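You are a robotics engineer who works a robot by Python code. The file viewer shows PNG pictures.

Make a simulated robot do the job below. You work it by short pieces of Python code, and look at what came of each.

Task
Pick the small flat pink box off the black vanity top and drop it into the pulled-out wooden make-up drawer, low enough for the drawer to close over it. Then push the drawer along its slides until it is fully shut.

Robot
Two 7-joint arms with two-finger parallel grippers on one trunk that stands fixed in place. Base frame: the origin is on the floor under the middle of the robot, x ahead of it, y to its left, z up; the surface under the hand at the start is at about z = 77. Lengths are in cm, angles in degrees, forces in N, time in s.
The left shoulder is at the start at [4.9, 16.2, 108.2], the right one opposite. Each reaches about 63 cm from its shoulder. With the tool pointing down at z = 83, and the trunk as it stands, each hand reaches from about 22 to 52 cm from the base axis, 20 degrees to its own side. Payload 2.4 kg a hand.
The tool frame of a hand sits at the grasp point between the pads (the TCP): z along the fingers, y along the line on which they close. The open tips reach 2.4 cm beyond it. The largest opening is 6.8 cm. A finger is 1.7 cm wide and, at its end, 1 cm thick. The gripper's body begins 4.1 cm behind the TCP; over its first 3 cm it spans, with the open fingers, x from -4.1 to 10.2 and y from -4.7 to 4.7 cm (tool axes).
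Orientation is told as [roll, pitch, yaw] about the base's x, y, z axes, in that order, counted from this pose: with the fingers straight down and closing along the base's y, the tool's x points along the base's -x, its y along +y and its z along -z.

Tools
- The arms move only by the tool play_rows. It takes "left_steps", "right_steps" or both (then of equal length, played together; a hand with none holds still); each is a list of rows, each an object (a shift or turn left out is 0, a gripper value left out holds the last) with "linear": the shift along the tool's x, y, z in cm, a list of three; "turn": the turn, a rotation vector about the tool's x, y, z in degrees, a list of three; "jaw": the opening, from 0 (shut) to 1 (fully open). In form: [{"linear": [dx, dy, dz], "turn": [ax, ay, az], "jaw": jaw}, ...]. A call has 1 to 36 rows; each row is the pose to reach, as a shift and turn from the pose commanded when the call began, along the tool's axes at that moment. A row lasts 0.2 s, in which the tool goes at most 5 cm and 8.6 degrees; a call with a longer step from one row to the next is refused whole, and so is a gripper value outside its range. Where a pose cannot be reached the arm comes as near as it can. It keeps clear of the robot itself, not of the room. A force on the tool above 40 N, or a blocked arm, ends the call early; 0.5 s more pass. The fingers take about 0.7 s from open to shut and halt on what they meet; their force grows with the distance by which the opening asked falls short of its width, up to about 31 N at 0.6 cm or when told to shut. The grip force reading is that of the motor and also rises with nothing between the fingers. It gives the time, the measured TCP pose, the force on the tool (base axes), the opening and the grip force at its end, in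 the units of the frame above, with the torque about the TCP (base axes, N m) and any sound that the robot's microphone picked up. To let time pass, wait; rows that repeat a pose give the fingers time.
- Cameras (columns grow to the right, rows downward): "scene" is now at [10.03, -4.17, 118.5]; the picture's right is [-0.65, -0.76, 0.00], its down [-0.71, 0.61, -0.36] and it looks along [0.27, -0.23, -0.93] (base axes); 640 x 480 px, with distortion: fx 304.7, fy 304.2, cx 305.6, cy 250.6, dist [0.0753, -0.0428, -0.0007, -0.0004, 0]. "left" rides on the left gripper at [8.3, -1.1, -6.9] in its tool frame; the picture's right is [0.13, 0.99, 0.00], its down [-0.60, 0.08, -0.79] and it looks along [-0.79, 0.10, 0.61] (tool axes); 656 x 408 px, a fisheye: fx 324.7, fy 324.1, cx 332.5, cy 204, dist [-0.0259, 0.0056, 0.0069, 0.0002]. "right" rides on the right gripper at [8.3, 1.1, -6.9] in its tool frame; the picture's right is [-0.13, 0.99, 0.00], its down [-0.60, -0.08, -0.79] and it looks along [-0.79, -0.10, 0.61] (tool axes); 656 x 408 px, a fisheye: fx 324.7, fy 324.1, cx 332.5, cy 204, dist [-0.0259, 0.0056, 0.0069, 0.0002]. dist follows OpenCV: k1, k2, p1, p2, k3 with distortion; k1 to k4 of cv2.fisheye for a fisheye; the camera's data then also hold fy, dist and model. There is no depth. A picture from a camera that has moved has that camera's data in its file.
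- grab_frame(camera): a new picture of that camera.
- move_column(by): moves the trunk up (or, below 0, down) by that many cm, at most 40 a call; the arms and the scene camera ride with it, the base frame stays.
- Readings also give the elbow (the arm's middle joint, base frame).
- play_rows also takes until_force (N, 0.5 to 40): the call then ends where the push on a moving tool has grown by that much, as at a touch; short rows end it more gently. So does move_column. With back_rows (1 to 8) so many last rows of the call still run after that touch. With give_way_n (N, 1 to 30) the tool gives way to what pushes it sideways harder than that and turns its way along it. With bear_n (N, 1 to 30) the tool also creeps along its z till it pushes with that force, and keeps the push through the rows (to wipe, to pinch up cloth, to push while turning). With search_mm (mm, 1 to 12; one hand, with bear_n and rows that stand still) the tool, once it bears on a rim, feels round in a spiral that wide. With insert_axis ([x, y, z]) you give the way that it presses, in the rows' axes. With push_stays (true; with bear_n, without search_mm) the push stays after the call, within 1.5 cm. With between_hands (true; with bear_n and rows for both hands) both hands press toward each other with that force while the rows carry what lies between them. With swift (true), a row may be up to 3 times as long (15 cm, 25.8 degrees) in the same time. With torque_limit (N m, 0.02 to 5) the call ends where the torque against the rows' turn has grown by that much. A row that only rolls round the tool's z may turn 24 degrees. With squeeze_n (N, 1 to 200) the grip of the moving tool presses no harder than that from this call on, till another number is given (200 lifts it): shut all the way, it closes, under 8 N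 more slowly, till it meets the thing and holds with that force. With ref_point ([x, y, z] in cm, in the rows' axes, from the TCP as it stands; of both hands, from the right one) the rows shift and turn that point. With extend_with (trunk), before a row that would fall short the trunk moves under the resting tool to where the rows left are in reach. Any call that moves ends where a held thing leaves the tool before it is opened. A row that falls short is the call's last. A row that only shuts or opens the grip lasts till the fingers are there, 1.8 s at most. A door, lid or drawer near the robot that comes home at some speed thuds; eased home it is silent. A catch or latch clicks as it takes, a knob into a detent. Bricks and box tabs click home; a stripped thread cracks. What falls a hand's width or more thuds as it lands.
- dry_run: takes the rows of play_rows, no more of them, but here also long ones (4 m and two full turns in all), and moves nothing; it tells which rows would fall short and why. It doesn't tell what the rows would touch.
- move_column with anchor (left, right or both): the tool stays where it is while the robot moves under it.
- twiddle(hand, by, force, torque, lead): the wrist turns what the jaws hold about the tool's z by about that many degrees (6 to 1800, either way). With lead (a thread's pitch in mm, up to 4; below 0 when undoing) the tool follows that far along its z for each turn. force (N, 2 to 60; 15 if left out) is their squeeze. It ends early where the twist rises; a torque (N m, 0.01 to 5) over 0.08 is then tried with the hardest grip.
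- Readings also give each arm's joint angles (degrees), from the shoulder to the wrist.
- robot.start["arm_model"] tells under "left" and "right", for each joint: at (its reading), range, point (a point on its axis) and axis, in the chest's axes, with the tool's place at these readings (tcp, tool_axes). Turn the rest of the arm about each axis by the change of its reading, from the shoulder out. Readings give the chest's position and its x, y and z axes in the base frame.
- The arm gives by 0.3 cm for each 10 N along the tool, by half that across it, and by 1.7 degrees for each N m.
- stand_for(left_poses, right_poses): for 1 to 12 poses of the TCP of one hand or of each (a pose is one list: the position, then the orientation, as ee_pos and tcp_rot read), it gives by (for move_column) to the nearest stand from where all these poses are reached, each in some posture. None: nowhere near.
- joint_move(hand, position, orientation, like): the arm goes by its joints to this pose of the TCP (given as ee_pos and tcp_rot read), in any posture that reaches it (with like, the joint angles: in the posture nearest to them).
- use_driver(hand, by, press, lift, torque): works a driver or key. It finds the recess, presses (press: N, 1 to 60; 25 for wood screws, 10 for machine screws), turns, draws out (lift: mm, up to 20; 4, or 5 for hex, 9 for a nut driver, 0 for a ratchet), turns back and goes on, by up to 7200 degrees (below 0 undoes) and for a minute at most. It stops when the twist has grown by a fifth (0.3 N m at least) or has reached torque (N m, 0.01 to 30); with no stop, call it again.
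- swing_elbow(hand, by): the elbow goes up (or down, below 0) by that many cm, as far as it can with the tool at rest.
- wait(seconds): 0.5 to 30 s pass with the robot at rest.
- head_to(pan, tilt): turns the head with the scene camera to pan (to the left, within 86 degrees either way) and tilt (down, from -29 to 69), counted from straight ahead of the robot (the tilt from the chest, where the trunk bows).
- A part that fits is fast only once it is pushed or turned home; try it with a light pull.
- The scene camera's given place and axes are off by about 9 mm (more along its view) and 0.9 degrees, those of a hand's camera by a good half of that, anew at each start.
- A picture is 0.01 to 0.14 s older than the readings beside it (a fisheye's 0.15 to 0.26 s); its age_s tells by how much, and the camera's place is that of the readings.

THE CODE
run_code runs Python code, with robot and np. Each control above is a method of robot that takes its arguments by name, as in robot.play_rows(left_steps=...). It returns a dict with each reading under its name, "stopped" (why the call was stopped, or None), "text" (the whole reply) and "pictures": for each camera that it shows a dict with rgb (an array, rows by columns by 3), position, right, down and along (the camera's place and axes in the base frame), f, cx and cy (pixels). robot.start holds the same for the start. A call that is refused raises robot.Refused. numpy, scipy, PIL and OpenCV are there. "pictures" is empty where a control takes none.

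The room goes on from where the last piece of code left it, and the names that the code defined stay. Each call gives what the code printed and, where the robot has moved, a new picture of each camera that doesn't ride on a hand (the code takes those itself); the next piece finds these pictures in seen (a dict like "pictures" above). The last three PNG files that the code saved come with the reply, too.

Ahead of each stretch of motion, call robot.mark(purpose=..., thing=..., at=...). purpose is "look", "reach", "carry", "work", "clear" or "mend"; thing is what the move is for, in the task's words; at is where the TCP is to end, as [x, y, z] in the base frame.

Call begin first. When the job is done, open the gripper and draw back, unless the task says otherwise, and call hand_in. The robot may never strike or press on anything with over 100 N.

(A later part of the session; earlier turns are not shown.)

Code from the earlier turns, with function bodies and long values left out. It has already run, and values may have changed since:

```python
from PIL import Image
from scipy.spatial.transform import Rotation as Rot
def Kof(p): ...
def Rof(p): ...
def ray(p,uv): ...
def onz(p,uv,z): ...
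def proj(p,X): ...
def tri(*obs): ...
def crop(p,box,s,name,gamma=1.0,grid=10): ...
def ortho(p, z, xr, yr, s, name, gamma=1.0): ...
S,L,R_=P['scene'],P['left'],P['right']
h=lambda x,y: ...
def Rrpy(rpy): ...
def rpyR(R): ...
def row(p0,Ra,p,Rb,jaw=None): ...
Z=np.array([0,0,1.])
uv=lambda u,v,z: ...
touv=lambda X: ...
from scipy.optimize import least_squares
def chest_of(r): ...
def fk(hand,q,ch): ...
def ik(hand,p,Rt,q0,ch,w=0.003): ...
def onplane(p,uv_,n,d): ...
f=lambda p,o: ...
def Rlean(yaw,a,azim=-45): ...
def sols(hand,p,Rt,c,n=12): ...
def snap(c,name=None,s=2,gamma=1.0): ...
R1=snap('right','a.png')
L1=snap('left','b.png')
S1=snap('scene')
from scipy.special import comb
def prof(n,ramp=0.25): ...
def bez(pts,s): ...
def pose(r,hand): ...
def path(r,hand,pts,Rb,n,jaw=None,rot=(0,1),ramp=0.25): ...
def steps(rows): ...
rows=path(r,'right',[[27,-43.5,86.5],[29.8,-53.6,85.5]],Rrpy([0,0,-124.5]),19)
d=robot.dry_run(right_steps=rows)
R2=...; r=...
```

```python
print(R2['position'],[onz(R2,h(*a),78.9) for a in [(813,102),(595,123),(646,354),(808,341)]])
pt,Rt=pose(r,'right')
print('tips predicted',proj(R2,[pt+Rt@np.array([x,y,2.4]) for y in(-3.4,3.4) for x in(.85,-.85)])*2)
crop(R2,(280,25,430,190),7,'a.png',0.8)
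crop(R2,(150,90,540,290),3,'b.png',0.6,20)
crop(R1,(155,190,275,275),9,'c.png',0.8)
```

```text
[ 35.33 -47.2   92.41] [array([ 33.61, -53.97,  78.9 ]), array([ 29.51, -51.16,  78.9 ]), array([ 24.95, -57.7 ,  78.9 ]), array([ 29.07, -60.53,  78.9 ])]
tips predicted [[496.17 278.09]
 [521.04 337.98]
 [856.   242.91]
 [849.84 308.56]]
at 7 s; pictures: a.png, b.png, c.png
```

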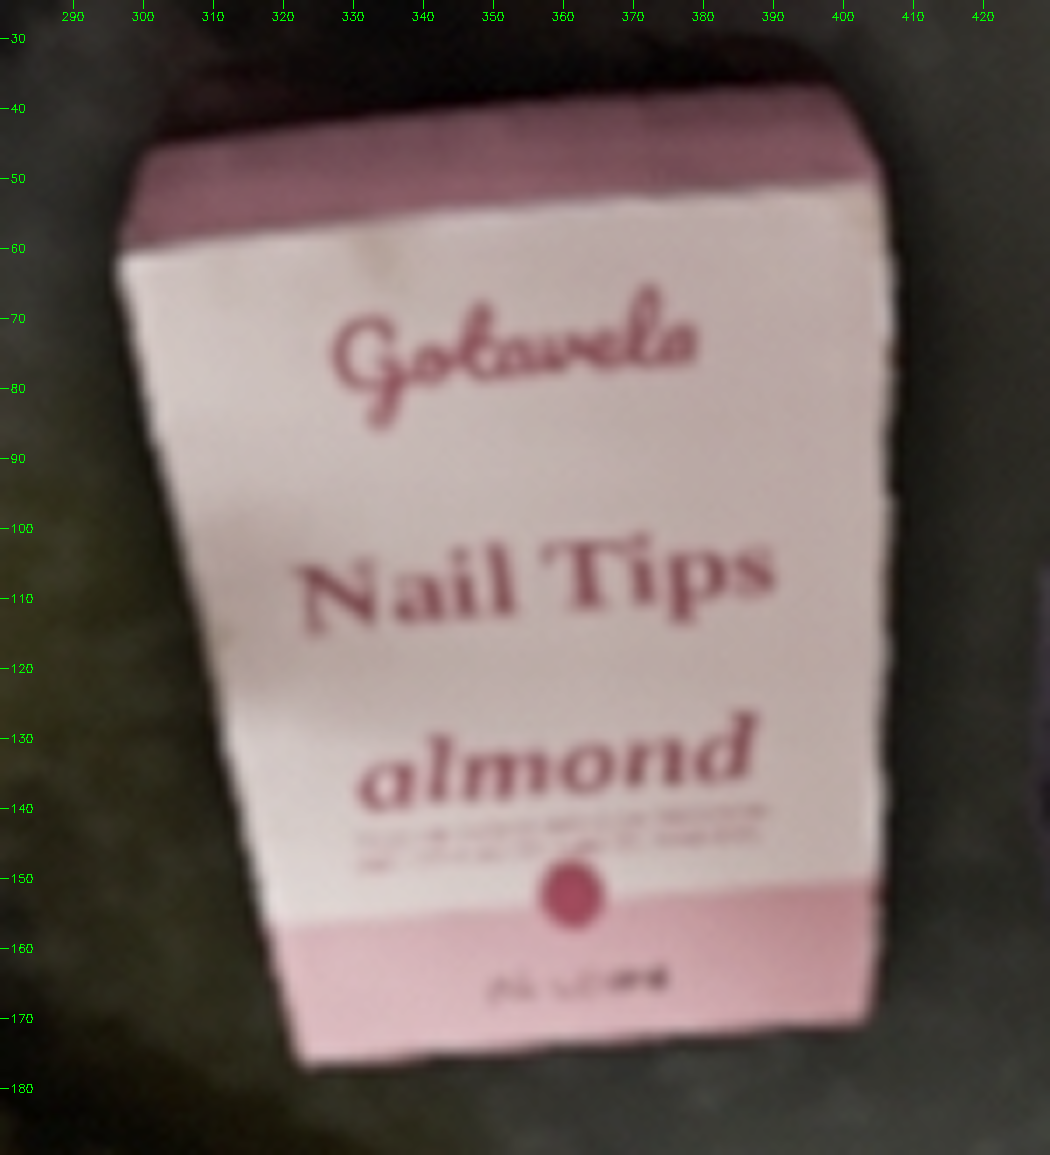

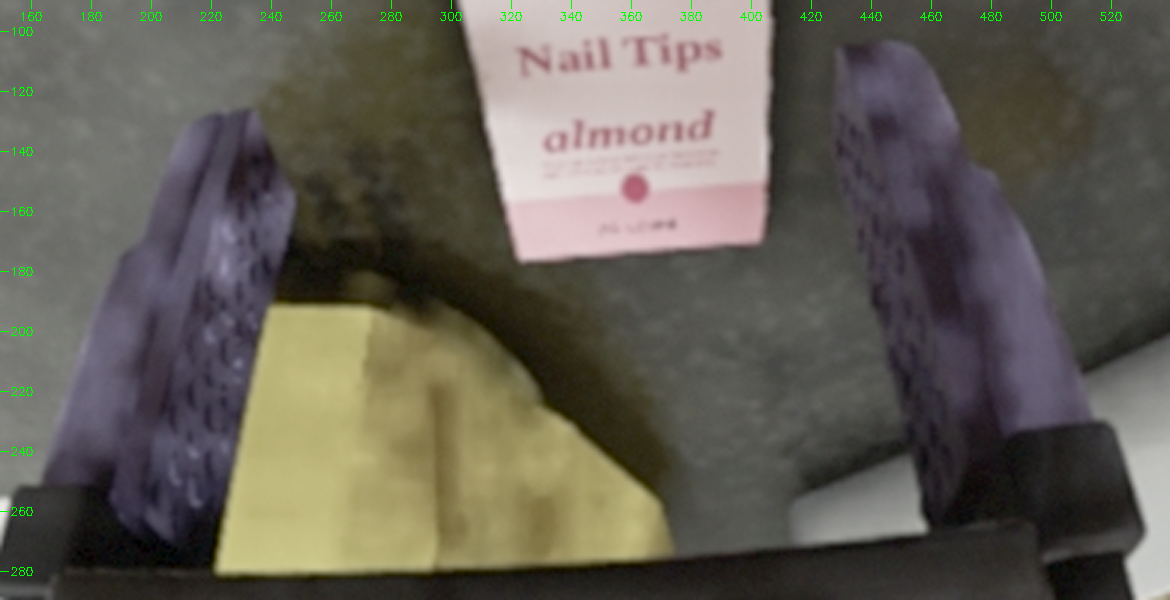

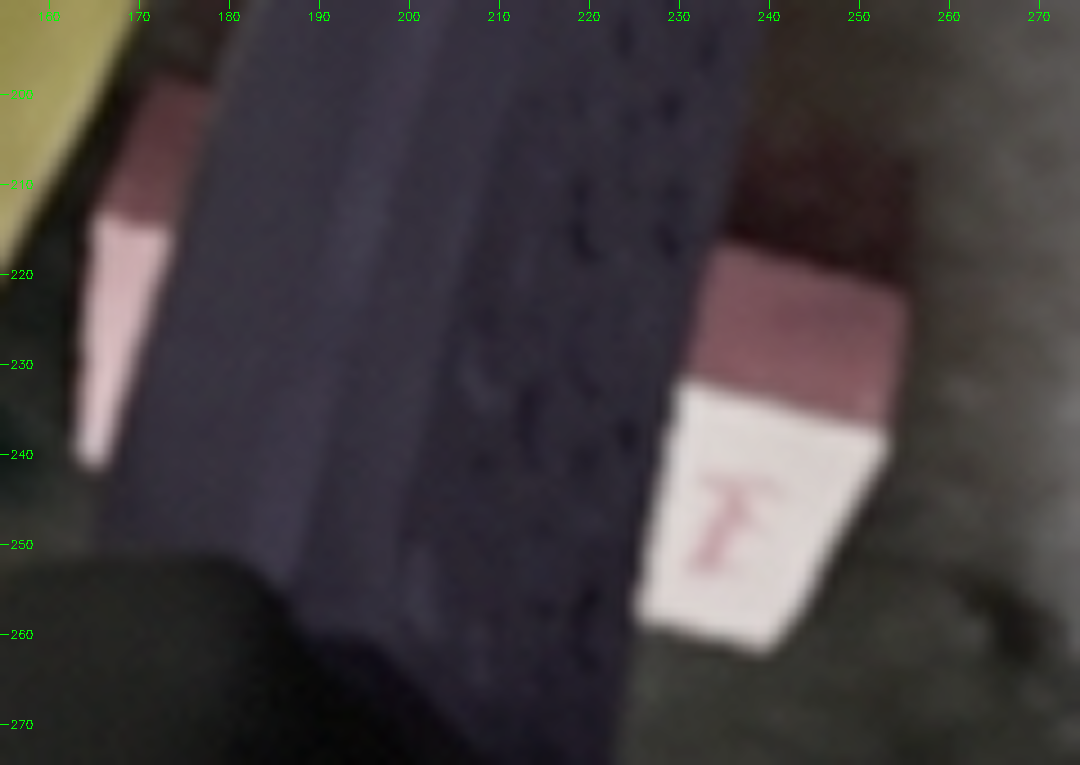

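```python
def corr(p,x):
    q=dict(p);Rc=Rof(p);q['position']=p['position']+Rc@x[:3];Rn=Rc@Rot.from_rotvec(np.radians(x[3:6])).as_matrix()
    q['right'],q['down'],q['along']=Rn[:,0],Rn[:,1],Rn[:,2];return q
def boxc(b):
    cx,cy,zt,ang,l,w,t=b;a=np.radians(ang);e1=np.array([np.cos(a),np.sin(a),0]);e2=np.array([-np.sin(a),np.cos(a),0]);c=np.array([cx,cy,zt])
    top=[c+e1*l/2-e2*w/2,c+e1*l/2+e2*w/2,c-e1*l/2+e2*w/2,c-e1*l/2-e2*w/2]
    return np.array(top+[p-Z*t for p in top])
obs=[(R_,{0:(261,155.8),1:(274,127.3),2:(209.7,106),3:(201,136.5),5:(275.3,118.5),6:(214,97.5)}),
     (R1,{0:(240.5,262.3),1:(254,237.6),2:(165.2,213),3:(162.7,241.3),5:(255.7,222),6:(171.5,197.3)}),
     (R2,{0:(406.3,50.4),1:(296.2,60.8),2:(322.3,177.3),3:(404,170.5),4:(398.5,36.3),5:(300.3,45.6)})]
pt2,Rt2=pose(r,'right')
def res(x,wf=0.5):
    out=[x[:3]/0.35,x[3:6]/0.5];C=boxc(x[6:13])
    for p,o in obs:
        out.append((proj(corr(p,x[:6]),C[list(o)])-np.array(list(o.values()))).ravel()/1.0)
    c2=corr(R2,x[:6]);T=lambda a:pt2+np.array(a)@Rt2.T
    hw=x[13];tz=x[18];xo=x[19]
    out.append(wf*(proj(c2,T([[xo+hw,-3.4,tz],[xo-hw,-3.4,tz],[xo+hw,3.4,tz],[xo-hw,3.4,tz]]))-np.array([(234,125.5),(249,154),(429.3,105),(427.3,136)])).ravel())
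    sx,sz,y1,y2=x[14:18]
    out.append(wf*(proj(c2,T([[sx,-y2,sz],[sx,-y1,sz],[sx,y1,sz],[sx,y2,sz]]))-np.array([h(357,636),h(470,643),h(815,635),h(957,619)])).ravel()*0.5)
    out.append([(hw-.85)/.1,(tz-2.4)/.1,xo/.1,(sx-1.5)/1,(x[8]-x[12]-77)/.5])
    return np.concatenate(out)
x0=np.r_[np.zeros(6),28.5,-56.2,78.9,55.5,8,5,1.6,.85,1.5,-5,2,4,2.4,0]
for wf in (0.001,0.5):
    s=least_squares(res,x0,args=(wf,));cov=np.linalg.pinv(s.jac.T@s.jac)
    print(wf,s.x,'\n sd',np.sqrt(np.diag(cov))[:13],'\n',s.fun)
XR=s.x[:6].copy();BOX=s.x[6:13].copy()
cR=lambda p:corr(p,XR)
print('bag',tri((cR(R_),h(252,330)),(cR(R1),h(100,785))),tri((cR(R_),h(380,228)),(cR(R1),h(268,520))))
print([onz(cR(R2),a,78) for a in [(275,191),(300,193),(330,224),(370,256)]],[onz(cR(R2),(295,278),z) for z in (82,84,86)])
```

```text
0.001 [ -0.04   0.48   0.71  -0.02   0.25  -0.06  28.72 -56.48  78.87  55.63
   8.     5.     1.77   0.85   1.5   -5.03   1.67   3.07   2.4    0.  ] 
 sd [0.16 0.25 0.22 0.29 0.38 0.34 0.1  0.09 0.3  0.54 0.07 0.05 0.06] 
 [-0.1   1.38  2.03 -0.05  0.5  -0.13 -0.4  -0.15 -0.11  0.63 -0.42  0.26
  0.18 -0.    0.52  0.23 -0.53  0.06  0.15 -0.81 -0.32  1.01  0.09  0.44
  0.89 -0.94  0.56 -0.29 -0.42 -0.49 -0.29  0.33 -0.01  0.22  0.33 -0.3
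 -0.29 -0.07  0.98 -0.16 -0.79  0.07  0.01 -0.    0.01  0.    0.   -0.
  0.    0.    0.01  0.    0.01  0.    0.01 -0.    0.01 -0.   -0.   -0.
  0.    0.    0.19]
0.5 [  0.29   0.32   0.86  -0.22  -0.48   0.19  28.76 -56.62  78.69  54.94
   8.02   5.     1.78   0.76   2.08  -5.01   1.54   2.81   2.37   0.12] 
 sd [0.07 0.11 0.12 0.21 0.24 0.26 0.06 0.06 0.15 0.42 0.06 0.05 0.06] 
 [ 0.82  0.92  2.46 -0.43 -0.96  0.39 -0.31 -0.16 -0.11  0.81 -0.36  0.41
  0.34 -0.06  0.57  0.36 -0.43  0.17 -0.15 -1.03 -0.82  1.12 -0.03  0.51
  0.9  -1.22  0.13 -0.18 -0.51 -0.41 -0.31  0.32 -0.3   0.12  0.3  -0.39
 -0.27  0.06  1.09 -0.33 -0.9  -0.18  1.49 -0.12  0.39  0.33 -0.1  -0.36
 -0.32  0.57  0.1   0.12  0.03  0.15  0.03 -0.01  0.05 -0.22 -0.9  -0.25
  1.18  0.58 -0.18]
bag (array([ 17.52, -57.37,  94.62]), [0.01, 0.01]) (array([ 21.03, -57.07,  84.9 ]), [0.15, 0.15])
[array([ 20.45, -57.82,  78.  ]), array([ 21.58, -59.14,  78.  ]), array([ 20.51, -63.32,  78.  ]), array([ 19.62, -69.68,  78.  ])] [array([ 17.58, -62.63,  82.  ]), array([ 21.01, -59.75,  84.  ]), array([ 24.44, -56.88,  86.  ])]
at 7 s; pictures: none, as the robot has not moved
```

```python
G=np.array([28.87,-56.42,79.85])
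rows=path(r,'right',[[28.87,-56.42,83.5],G],Rrpy([0,0,-124.8]),9,ramp=0.4)
d=robot.dry_run(right_steps=rows);print(d['text'],steps(rows))
if 'every row' in d['text']:
    robot.mark(purpose='reach',thing='small flat pink box',at=G.tolist())
    r=robot.play_rows(right_steps=rows);print(r['text'])
    R3=snap('right','a.png')
    print(proj(cR(R3),boxc(BOX))*2)
```

```text
every row is in reach (np.float64(1.0166818578100036), np.float64(0.054854352606310025))
time_s: 9.3
left_ee_pos: [27.63, -1.98, 92.42]
left_tcp_rot: [0.1, 0.0, 0.0]
left_wrist_force: [0.0, -0.5, 0.5]
left_ft_torque: [0.0, 0.0, -0.04]
left_opening: 6.79
left_gripper_force: 0.1
left_joint angles: [115.2, 9.6, -61.2, 109.3, 112.9, -114.0, 107.6]
left_elbow: [30.9, 17.93, 99.09]
right_ee_pos: [28.69, -56.45, 79.79]
right_tcp_rot: [0.2, 0.2, -124.6]
right_wrist_force: [0.3, -0.4, 0.1]
right_ft_torque: [0.01, 0.01, -0.06]
right_opening: 6.8
right_gripper_force: 0.1
right_joint angles: [108.5, 43.6, 82.8, 39.8, -89.1, -95.0, 41.0]
right_elbow: [23.37, -34.82, 94.86]
right joints allow a turn about the tool's z of: [130.0, -210.0]
trunk travel left (down, up): [-14.7, 70.3]
chest position: [6.2, -0.16, 93.47]
chest axes: [[0.972, 0.0006, -0.2352], [0.0, 1.0, 0.0028], [0.2352, -0.0027, 0.9719]]
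head pan, tilt: [-40.7, 68.8]
[[818.45  82.08]
 [446.   130.24]
 [576.26 454.17]
 [804.52 437.28]
 [795.49  37.08]
 [475.9   78.95]
 [582.26 391.45]
 [794.57 374.15]]
at 9 s; pictures: scene, a.png
```

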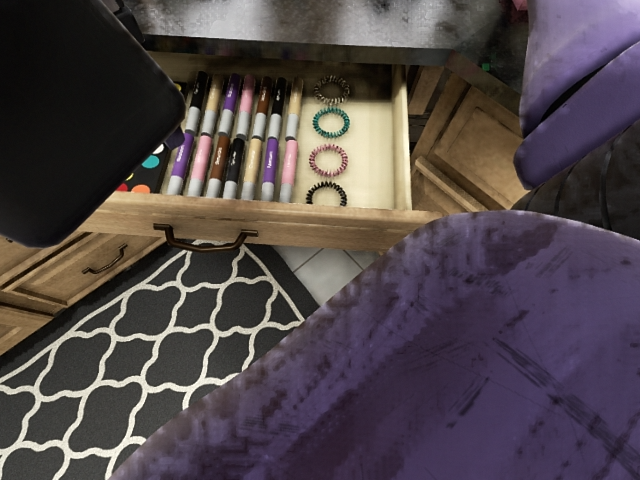

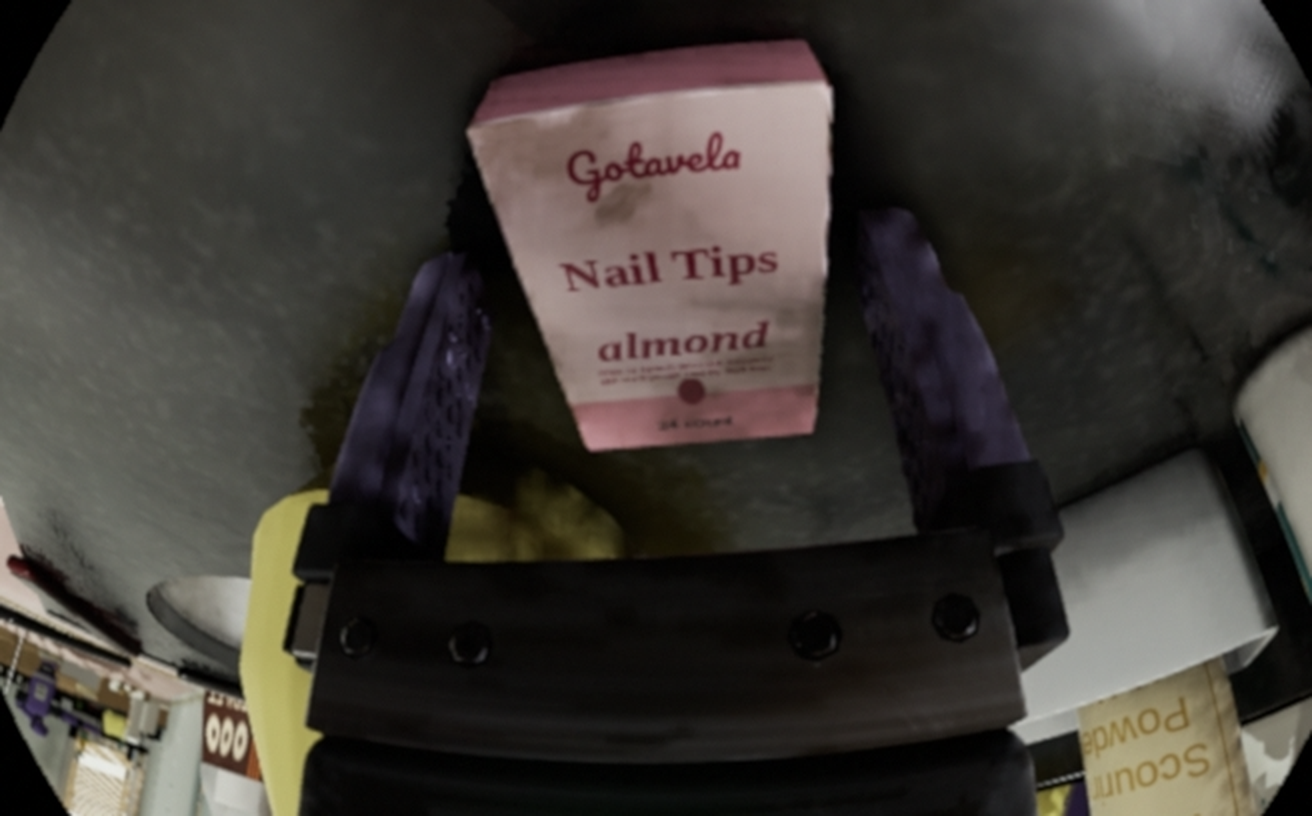

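```python
r=robot.play_rows(right_steps=[{'jaw':0}],squeeze_n=12);print(r['text'])
R4=snap('right','a.png');rG=r
obs.append((R3,{0:h(832,82),1:h(467,129),2:h(587,452),3:h(814,434),4:h(807,39),5:h(492,82)}))
s=least_squares(res,s.x,args=(0.5,));print(s.x,np.abs(s.fun).max())
XR=s.x[:6].copy();BOX=s.x[6:13].copy()
print('black ring',touv(tri((cR(R_),h(983,122)),(cR(R1),h(1069,241)))[0]),'pink',touv(tri((cR(R_),h(922,173)),(cR(R1),h(988,299)))[0]))
print('wall corner',touv(tri((cR(R_),(487,8.5)),(cR(R1),h(1097,141)))[0]))
```

```text
time_s: 10.9
left_ee_pos: [27.63, -1.98, 92.42]
left_tcp_rot: [0.1, 0.0, 0.0]
left_wrist_force: [-0.2, 0.5, -0.7]
left_mean force: [0.09, 0.06, -0.07]
left_ft_torque: [0.05, -0.01, -0.02]
left_opening: 6.79
left_gripper_force: 0.1
left_joint angles: [115.2, 9.6, -61.2, 109.3, 112.9, -114.0, 107.6]
left_elbow: [30.62, 17.91, 98.96]
right_ee_pos: [28.72, -56.35, 79.89]
right_tcp_rot: [0.1, -0.4, -124.6]
right_wrist_force: [0.6, -0.4, 0.0]
right_mean force: [0.08, 0.07, -0.09]
right_ft_torque: [-0.02, 0.01, 0.0]
right_opening: 4.9
right_gripper_force: 10.2
right_joint angles: [108.4, 43.1, 82.5, 40.3, -89.2, -94.9, 40.9]
right_elbow: [23.04, -34.53, 94.71]
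right joints allow a turn about the tool's z of: [130.0, -210.0]
trunk travel left (down, up): [-14.7, 70.3]
chest position: [6.2, -0.16, 93.47]
chest axes: [[0.9719, 0.0007, -0.2352], [0.0, 1.0, 0.0028], [0.2352, -0.0027, 0.9719]]
head pan, tilt: [-40.7, 68.8]
[  0.05   0.25   0.55  -0.25   0.26   0.15  28.89 -56.62  78.55  55.52
   8.15   5.08   1.78   0.77   3.01  -5.34   1.35   2.47   2.37   0.28] 2.931356509662919
black ring [34.81  5.93 65.64] pink [41.49  6.33 65.33]
wall corner [30.67 -4.69 71.32]
at 11 s; pictures: scene, a.png
```

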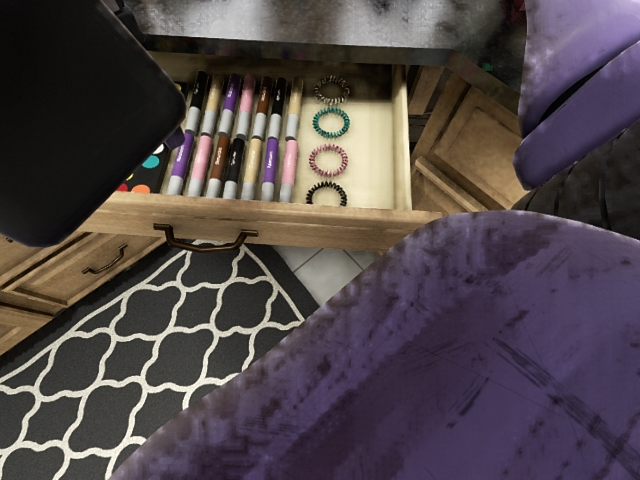

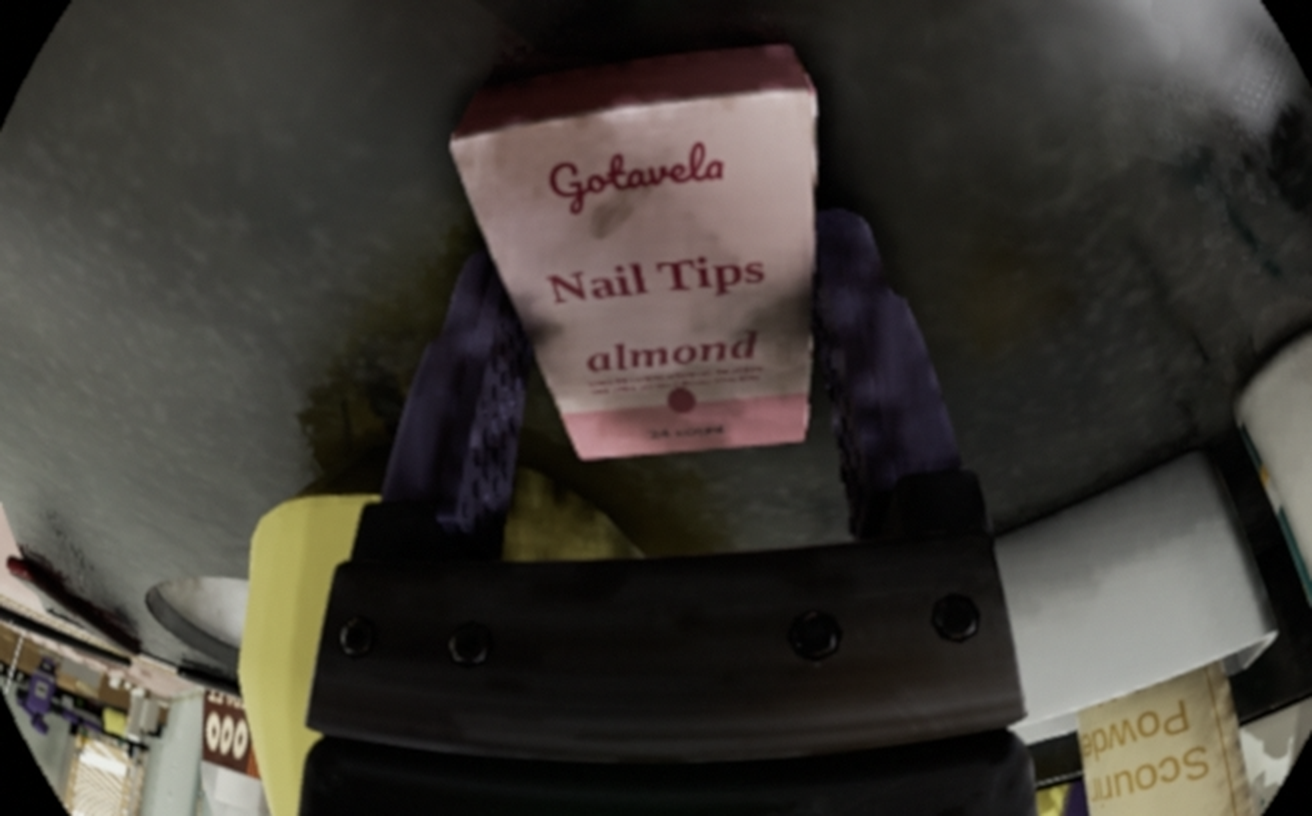

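```python
ch=chest_of(r);qL=r['left_joint angles'];qR=r['right_joint angles']
print('handle L+L1',touv(tri((L,h(672,82)),(L1,h(675,187)))[0]))
print('handle R1+L1',touv(tri((cR(R1),h(1259,381)),(L1,h(675,187)))[0]),'R1+S1',touv(tri((cR(R1),h(1259,381)),(S1,(153.5,226)))[0]))
for a in (0,15,25,35,45,55):
    q=qL;print(a)
    for u,z in ((19,74),(21,68),(24,68),(35,68),(49,68)):
        q,e=ik('left',uv(u,21,z),Rlean(-45,a),q,ch);print('   ',u,q.round(0),round(e,1),fk('left',q,ch)[2][3].round(0))
pr,_=pose(r,'right')
rowsR=path(r,'right',[pr+[0.5,1,7],pr+[1,10,5],uv(42.5,0.3,87),uv(42.5,0.3,78)],Rrpy([0,0,-45]),20)
print(steps(rowsR),robot.dry_run(right_steps=rowsR)['text'])
for a in (15,25,35,45):
    rowsL=path(r,'left',[uv(19,21,84),uv(20.5,21,70)],Rlean(-45,a),20)
    print(a,steps(rowsL),robot.dry_run(left_steps=rowsL,right_steps=rowsR)['text'])
```

```text
handle L+L1 [27.61 27.92 68.17]
handle R1+L1 [26.61 26.48 71.01] R1+S1 [26.7  25.26 71.46]
0
    19 [ 93.  24. -87. 126.  82. -95.  57.] 0.0 [30. 24. 89.]
    21 [ 86.  20. -94. 117.  71. -88.  52.] 0.0 [30. 22. 86.]
    24 [ 87.  15. -93. 107.  73. -88.  48.] 0.0 [30. 20. 86.]
    35 [ 88.  -9. -90.  62.  76. -85.  26.] 0.0 [30. 10. 87.]
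    49 [ 90. -23. -90.  32.  78. -69.  11.] 8.1 [28.  5. 88.]
15
    19 [ 93.  31. -90. 138.  67. -86.  62.] 0.0 [29. 26. 89.]
    21 [ 85.  28. -97. 128.  55. -80.  58.] 0.0 [29. 25. 86.]
    24 [ 86.  23. -96. 120.  58. -78.  55.] 0.0 [30. 23. 86.]
    35 [ 87.   2. -91.  82.  65. -74.  38.] 0.0 [31. 14. 86.]
    49 [ 89. -23. -90.  32.  74. -59.  12.] 5.0 [28.  5. 88.]
25
    19 [ 92.  35. -93. 144.  55. -81.  65.] 0.3 [28. 28. 89.]
    21 [  84.   32. -101.  134.   41.  -75.   63.] 0.0 [28. 27. 85.]
    24 [ 85.  27. -99. 126.  45. -73.  60.] 0.0 [29. 25. 86.]
    35 [ 86.   7. -94.  92.  55. -66.  45.] 0.0 [31. 17. 86.]
    49 [ 87. -23. -90.  32.  70. -51.  13.] 3.1 [28.  5. 87.]
35
    19 [ 92.  38. -98. 144.  44. -73.  66.] 2.0 [28. 29. 89.]
    21 [  81.   36. -105.  138.   25.  -70.   67.] 0.0 [27. 28. 85.]
    24 [  83.   31. -103.  131.   29.  -68.   66.] 0.0 [28. 26. 85.]
    35 [ 85.  12. -97.  99.  43. -59.  55.] 0.0 [30. 19. 85.]
    49 [ 85. -23. -90.  31.  65. -43.  15.] 1.3 [28.  5. 86.]
45
    19 [  88.   42. -102.  144.   27.  -64.   68.] 3.3 [26. 31. 87.]
    21 [  76.   41. -107.  140.    8.  -65.   71.] 0.0 [25. 30. 83.]
    24 [  78.   35. -105.  133.   12.  -64.   70.] 0.0 [26. 28. 83.]
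    35 [  83.   15. -100.  104.   27.  -54.   64.] 0.0 [30. 20. 84.]
    49 [ 81. -21. -88.  34.  55. -35.  21.] 0.0 [27.  5. 85.]
55
    19 [  80.   48. -108.  144.   -1.  -55.   74.] 3.6 [24. 32. 85.]
    21 [  71.   44. -110.  139.  -11.  -60.   77.] 0.0 [23. 31. 82.]
    24 [  73.   38. -108.  133.   -6.  -59.   77.] 0.0 [25. 29. 82.]
    35 [  79.   18. -102.  106.    9.  -50.   74.] 0.0 [29. 21. 83.]
    49 [  83.  -16. -103.   45.   39.  -24.   51.] 0.0 [28.  7. 85.]
(np.float64(2.4118859840382165), np.float64(4.864079049342228)) every row is in reach
15 (np.float64(1.5771328415831043), np.float64(2.8916925837506477)) every row is in reach
25 (np.float64(1.5771328415831043), np.float64(3.1275153073932542)) every row is in reach
35 (np.float64(1.5771328415831043), np.float64(3.450574734443532)) left hand would fall short: row 14, 15, 16, 17 (row 14: joint 4 at its end (1 is at the shoulder); short by 1.4 cm and 3.0 degrees; another posture of the arm reaches the last pose; with extend_with the robot looks for a place from which the rows are in reach)
45 (np.float64(1.5771328415831043), np.float64(3.8395193708177087)) left hand would fall short: row 11, 12, 13, 14, 15, 16, 17, 18, 19, 20 (row 11: joint 4 at its end (1 is at the shoulder); short by 0.3 cm and 1.0 degrees; the last pose is in reach with the trunk moved by 5.0 cm; with extend_with the robot looks for a place from which the rows are in reach)
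at 11 s; pictures: scene
```

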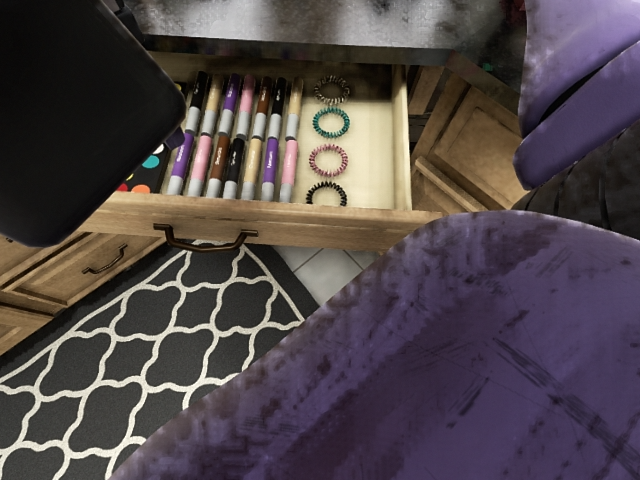

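```python
rowsL=path(r,'left',[uv(19.5,21,84),uv(19.5,21,73.5)],Rlean(-45,20),20,jaw=0)
d=robot.dry_run(left_steps=rowsL,right_steps=rowsR);print(d['text'])
p0,Ra=pose(r,'right');print([touv(p0+Ra@x['linear']).tolist() for x in rowsR])
if 'every row' in d['text']:
    robot.mark(purpose='carry',thing='small flat pink box',at=uv(42.5,0.3,78).tolist())
    r=robot.play_rows(left_steps=rowsL,right_steps=rowsR);print(r['text'])
    R5=snap('right','a.png',gamma=.8);L5=snap('left','b.png',gamma=.8);S5=snap('scene');r5=r
```

```text
every row is in reach
[[60.14, -19.49, 80.15], [60.05, -19.33, 80.86], [59.82, -18.98, 81.82], [59.36, -18.36, 82.8], [58.62, -17.46, 83.64], [57.66, -16.32, 84.28], [56.51, -14.99, 84.72], [55.18, -13.5, 85.01], [53.72, -11.87, 85.16], [52.15, -10.15, 85.17], [50.54, -8.38, 85.05], [48.92, -6.61, 84.79], [47.34, -4.91, 84.36], [45.88, -3.33, 83.74], [44.59, -1.94, 82.88], [43.56, -0.84, 81.77], [42.9, -0.13, 80.48], [42.59, 0.2, 79.24], [42.51, 0.29, 78.33], [42.5, 0.3, 78.0]]
time_s: 15.8
left_ee_pos: [28.41, 1.2, 73.44]
left_tcp_rot: [-0.3, -20.2, -45.0]
left_wrist_force: [-0.5, 0.5, -0.9]
left_ft_torque: [-0.03, 0.02, 0.01]
left_opening: 0.02
left_gripper_force: 23.7
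left_joint angles: [93.8, 33.0, -92.9, 142.0, 60.3, -82.5, 65.1]
left_elbow: [28.73, 26.82, 89.32]
right_ee_pos: [30.23, -29.93, 78.0]
right_tcp_rot: [0.2, 0.0, -45.4]
right_wrist_force: [0.6, -0.4, -0.4]
right_ft_torque: [0.01, 0.0, -0.01]
right_opening: 4.89
right_gripper_force: 11.3
right_joint angles: [85.7, -23.0, 67.4, 124.5, -84.3, -111.9, -51.8]
right_elbow: [29.8, -9.07, 87.31]
left joints allow a turn about the tool's z of: [190.0, -110.0]
right joints allow a turn about the tool's z of: [220.0, -120.0]
trunk travel left (down, up): [-14.7, 70.3]
chest position: [6.23, 0.07, 93.31]
chest axes: [[0.9717, 0.0001, -0.2364], [0.0, 1.0, 0.0003], [0.2364, -0.0003, 0.9717]]
head pan, tilt: [-40.7, 68.8]
at 16 s; pictures: scene, a.png, b.png
```

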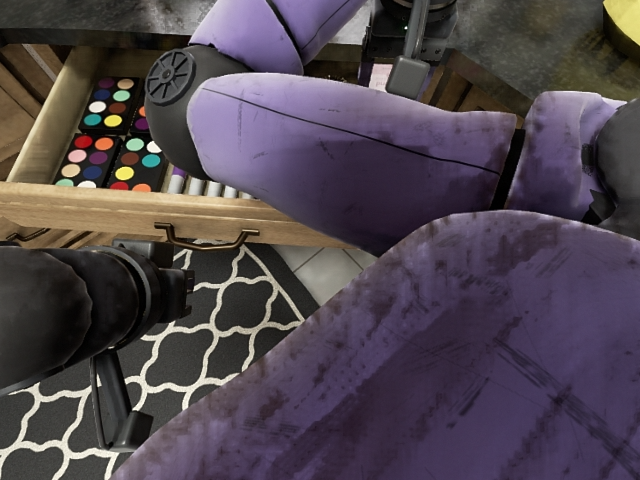

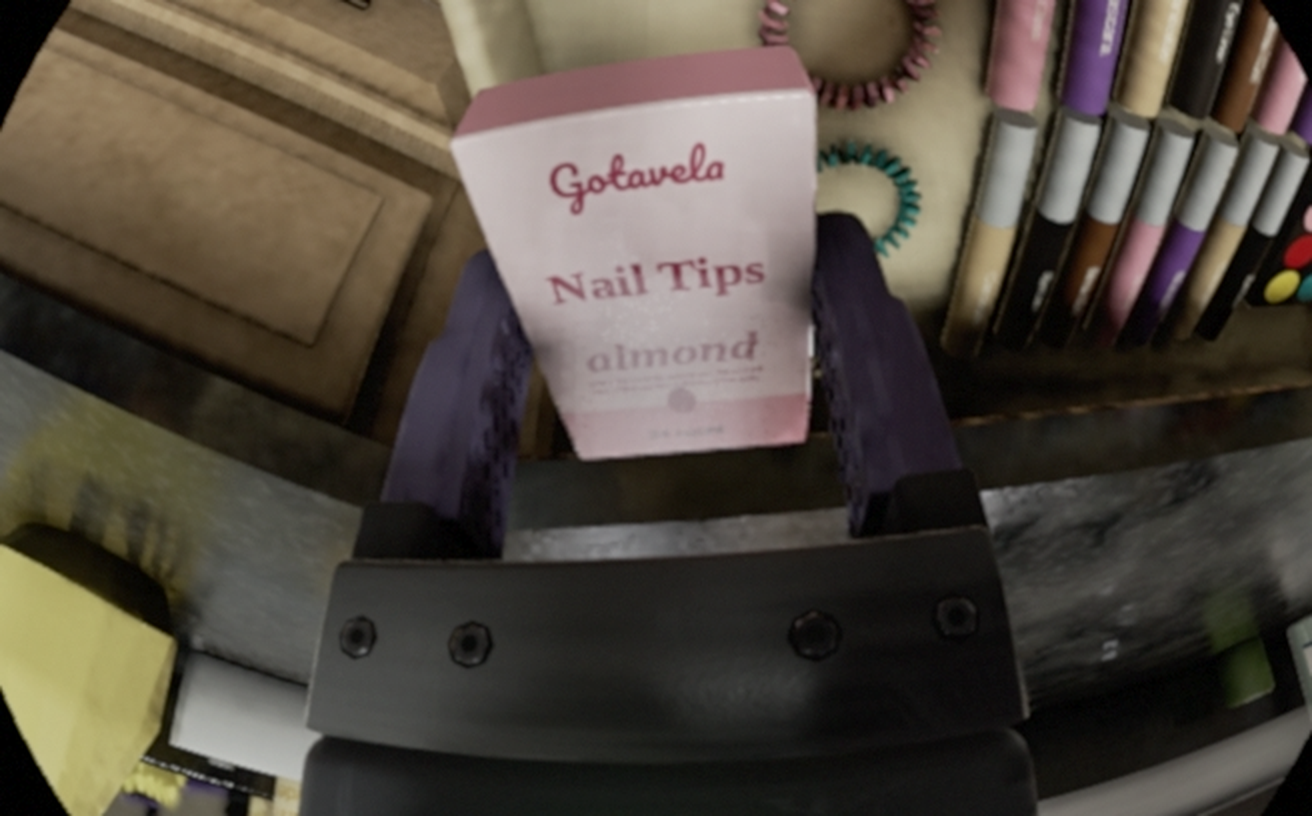

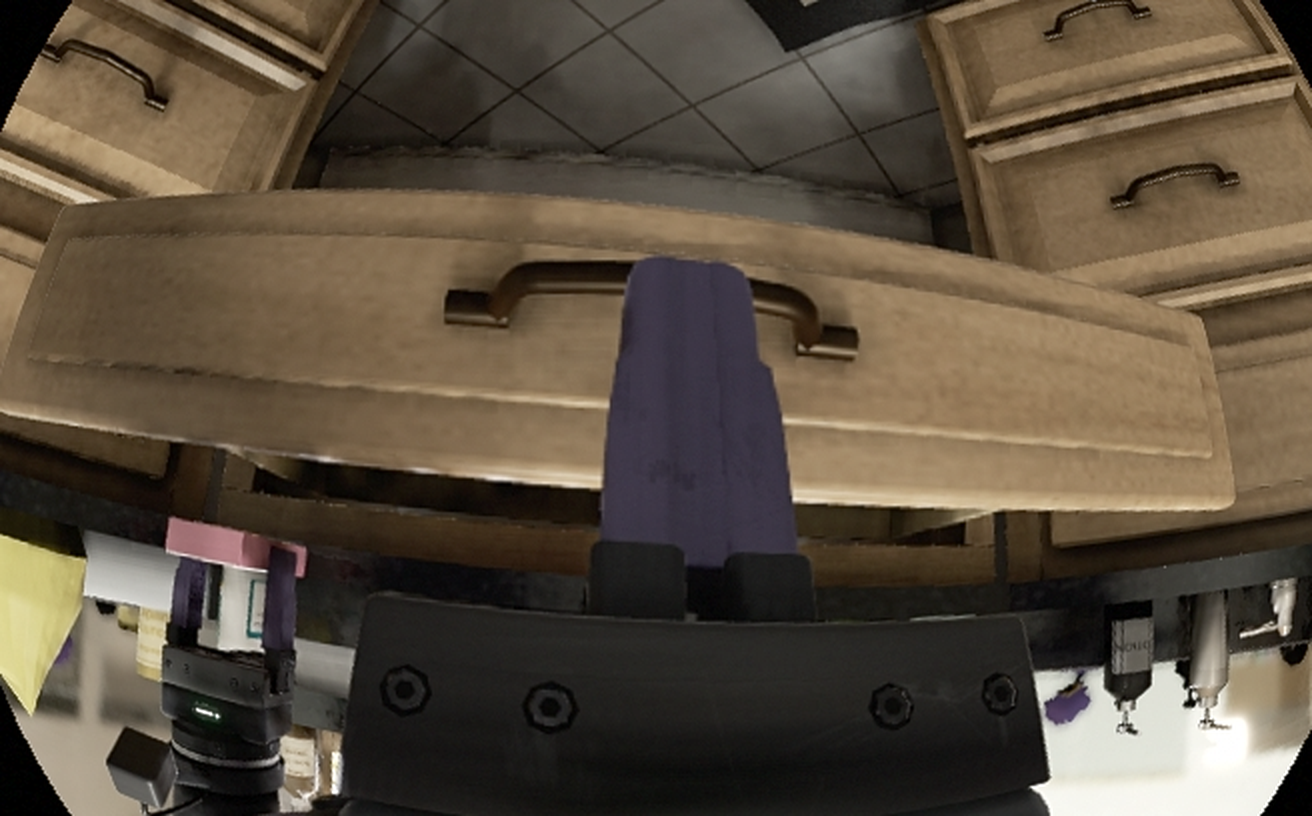

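```python
ch=chest_of(r);qR=r['right_joint angles'];qL=r['left_joint angles']
q=qR
for z in np.arange(78,67.9,-1):
    q,e=ik('right',uv(42.5,0.3,z),Rrpy([0,0,-45]),q,ch);print(z,q.round(0),round(e,1),touv(fk('right',q,ch)[2][3]))
p0,Ra=pose(r,'right')
d=robot.dry_run(right_steps=path(r,'right',[uv(42.5,.3,68.5)],Rrpy([0,0,-45]),10));print({k:v for k,v in d.items() if k!='pictures'})
crop(R5,(200,0,490,140),4,'a.png',0.7)
crop(S1,(290,40,440,225),6,'b.png',0.8)
crop(L5,(40,200,200,408),5,'c.png',0.6)
```

```text
78.0 [  85.  -23.   68.  123.  -84. -111.  -51.] 0.0 [27.52 14.76 86.78]
77.0 [  84.  -23.   69.  123.  -82. -110.  -51.] 0.0 [27.26 14.72 86.24]
76.0 [  82.  -23.   69.  123.  -79. -111.  -50.] 0.0 [27.04 14.5  85.28]
75.0 [  79.  -23.   69.  123.  -76. -111.  -49.] 0.0 [26.78 14.25 84.33]
74.0 [  77.  -23.   69.  123.  -74. -111.  -47.] 0.0 [26.5  13.97 83.41]
73.0 [  74.  -23.   69.  123.  -71. -111.  -46.] 0.0 [26.2  13.66 82.52]
72.0 [  72.  -23.   69.  122.  -68. -111.  -45.] 0.0 [25.88 13.34 81.67]
71.0 [  69.  -23.   69.  122.  -65. -111.  -43.] 0.0 [25.54 13.   80.86]
70.0 [  67.  -23.   69.  121.  -63. -110.  -42.] 0.0 [25.19 12.65 80.1 ]
69.0 [  65.  -23.   69.  120.  -60. -110.  -40.] 0.0 [24.84 12.3  79.39]
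68.0 [  63.  -23.   69.  119.  -58. -109.  -39.] 0.0 [24.49 11.94 78.73]
{'stopped': None, 'text': 'every row is in reach', 'every row is in reach': ''}
at 16 s; pictures: scene, a.png, b.png, c.png
```

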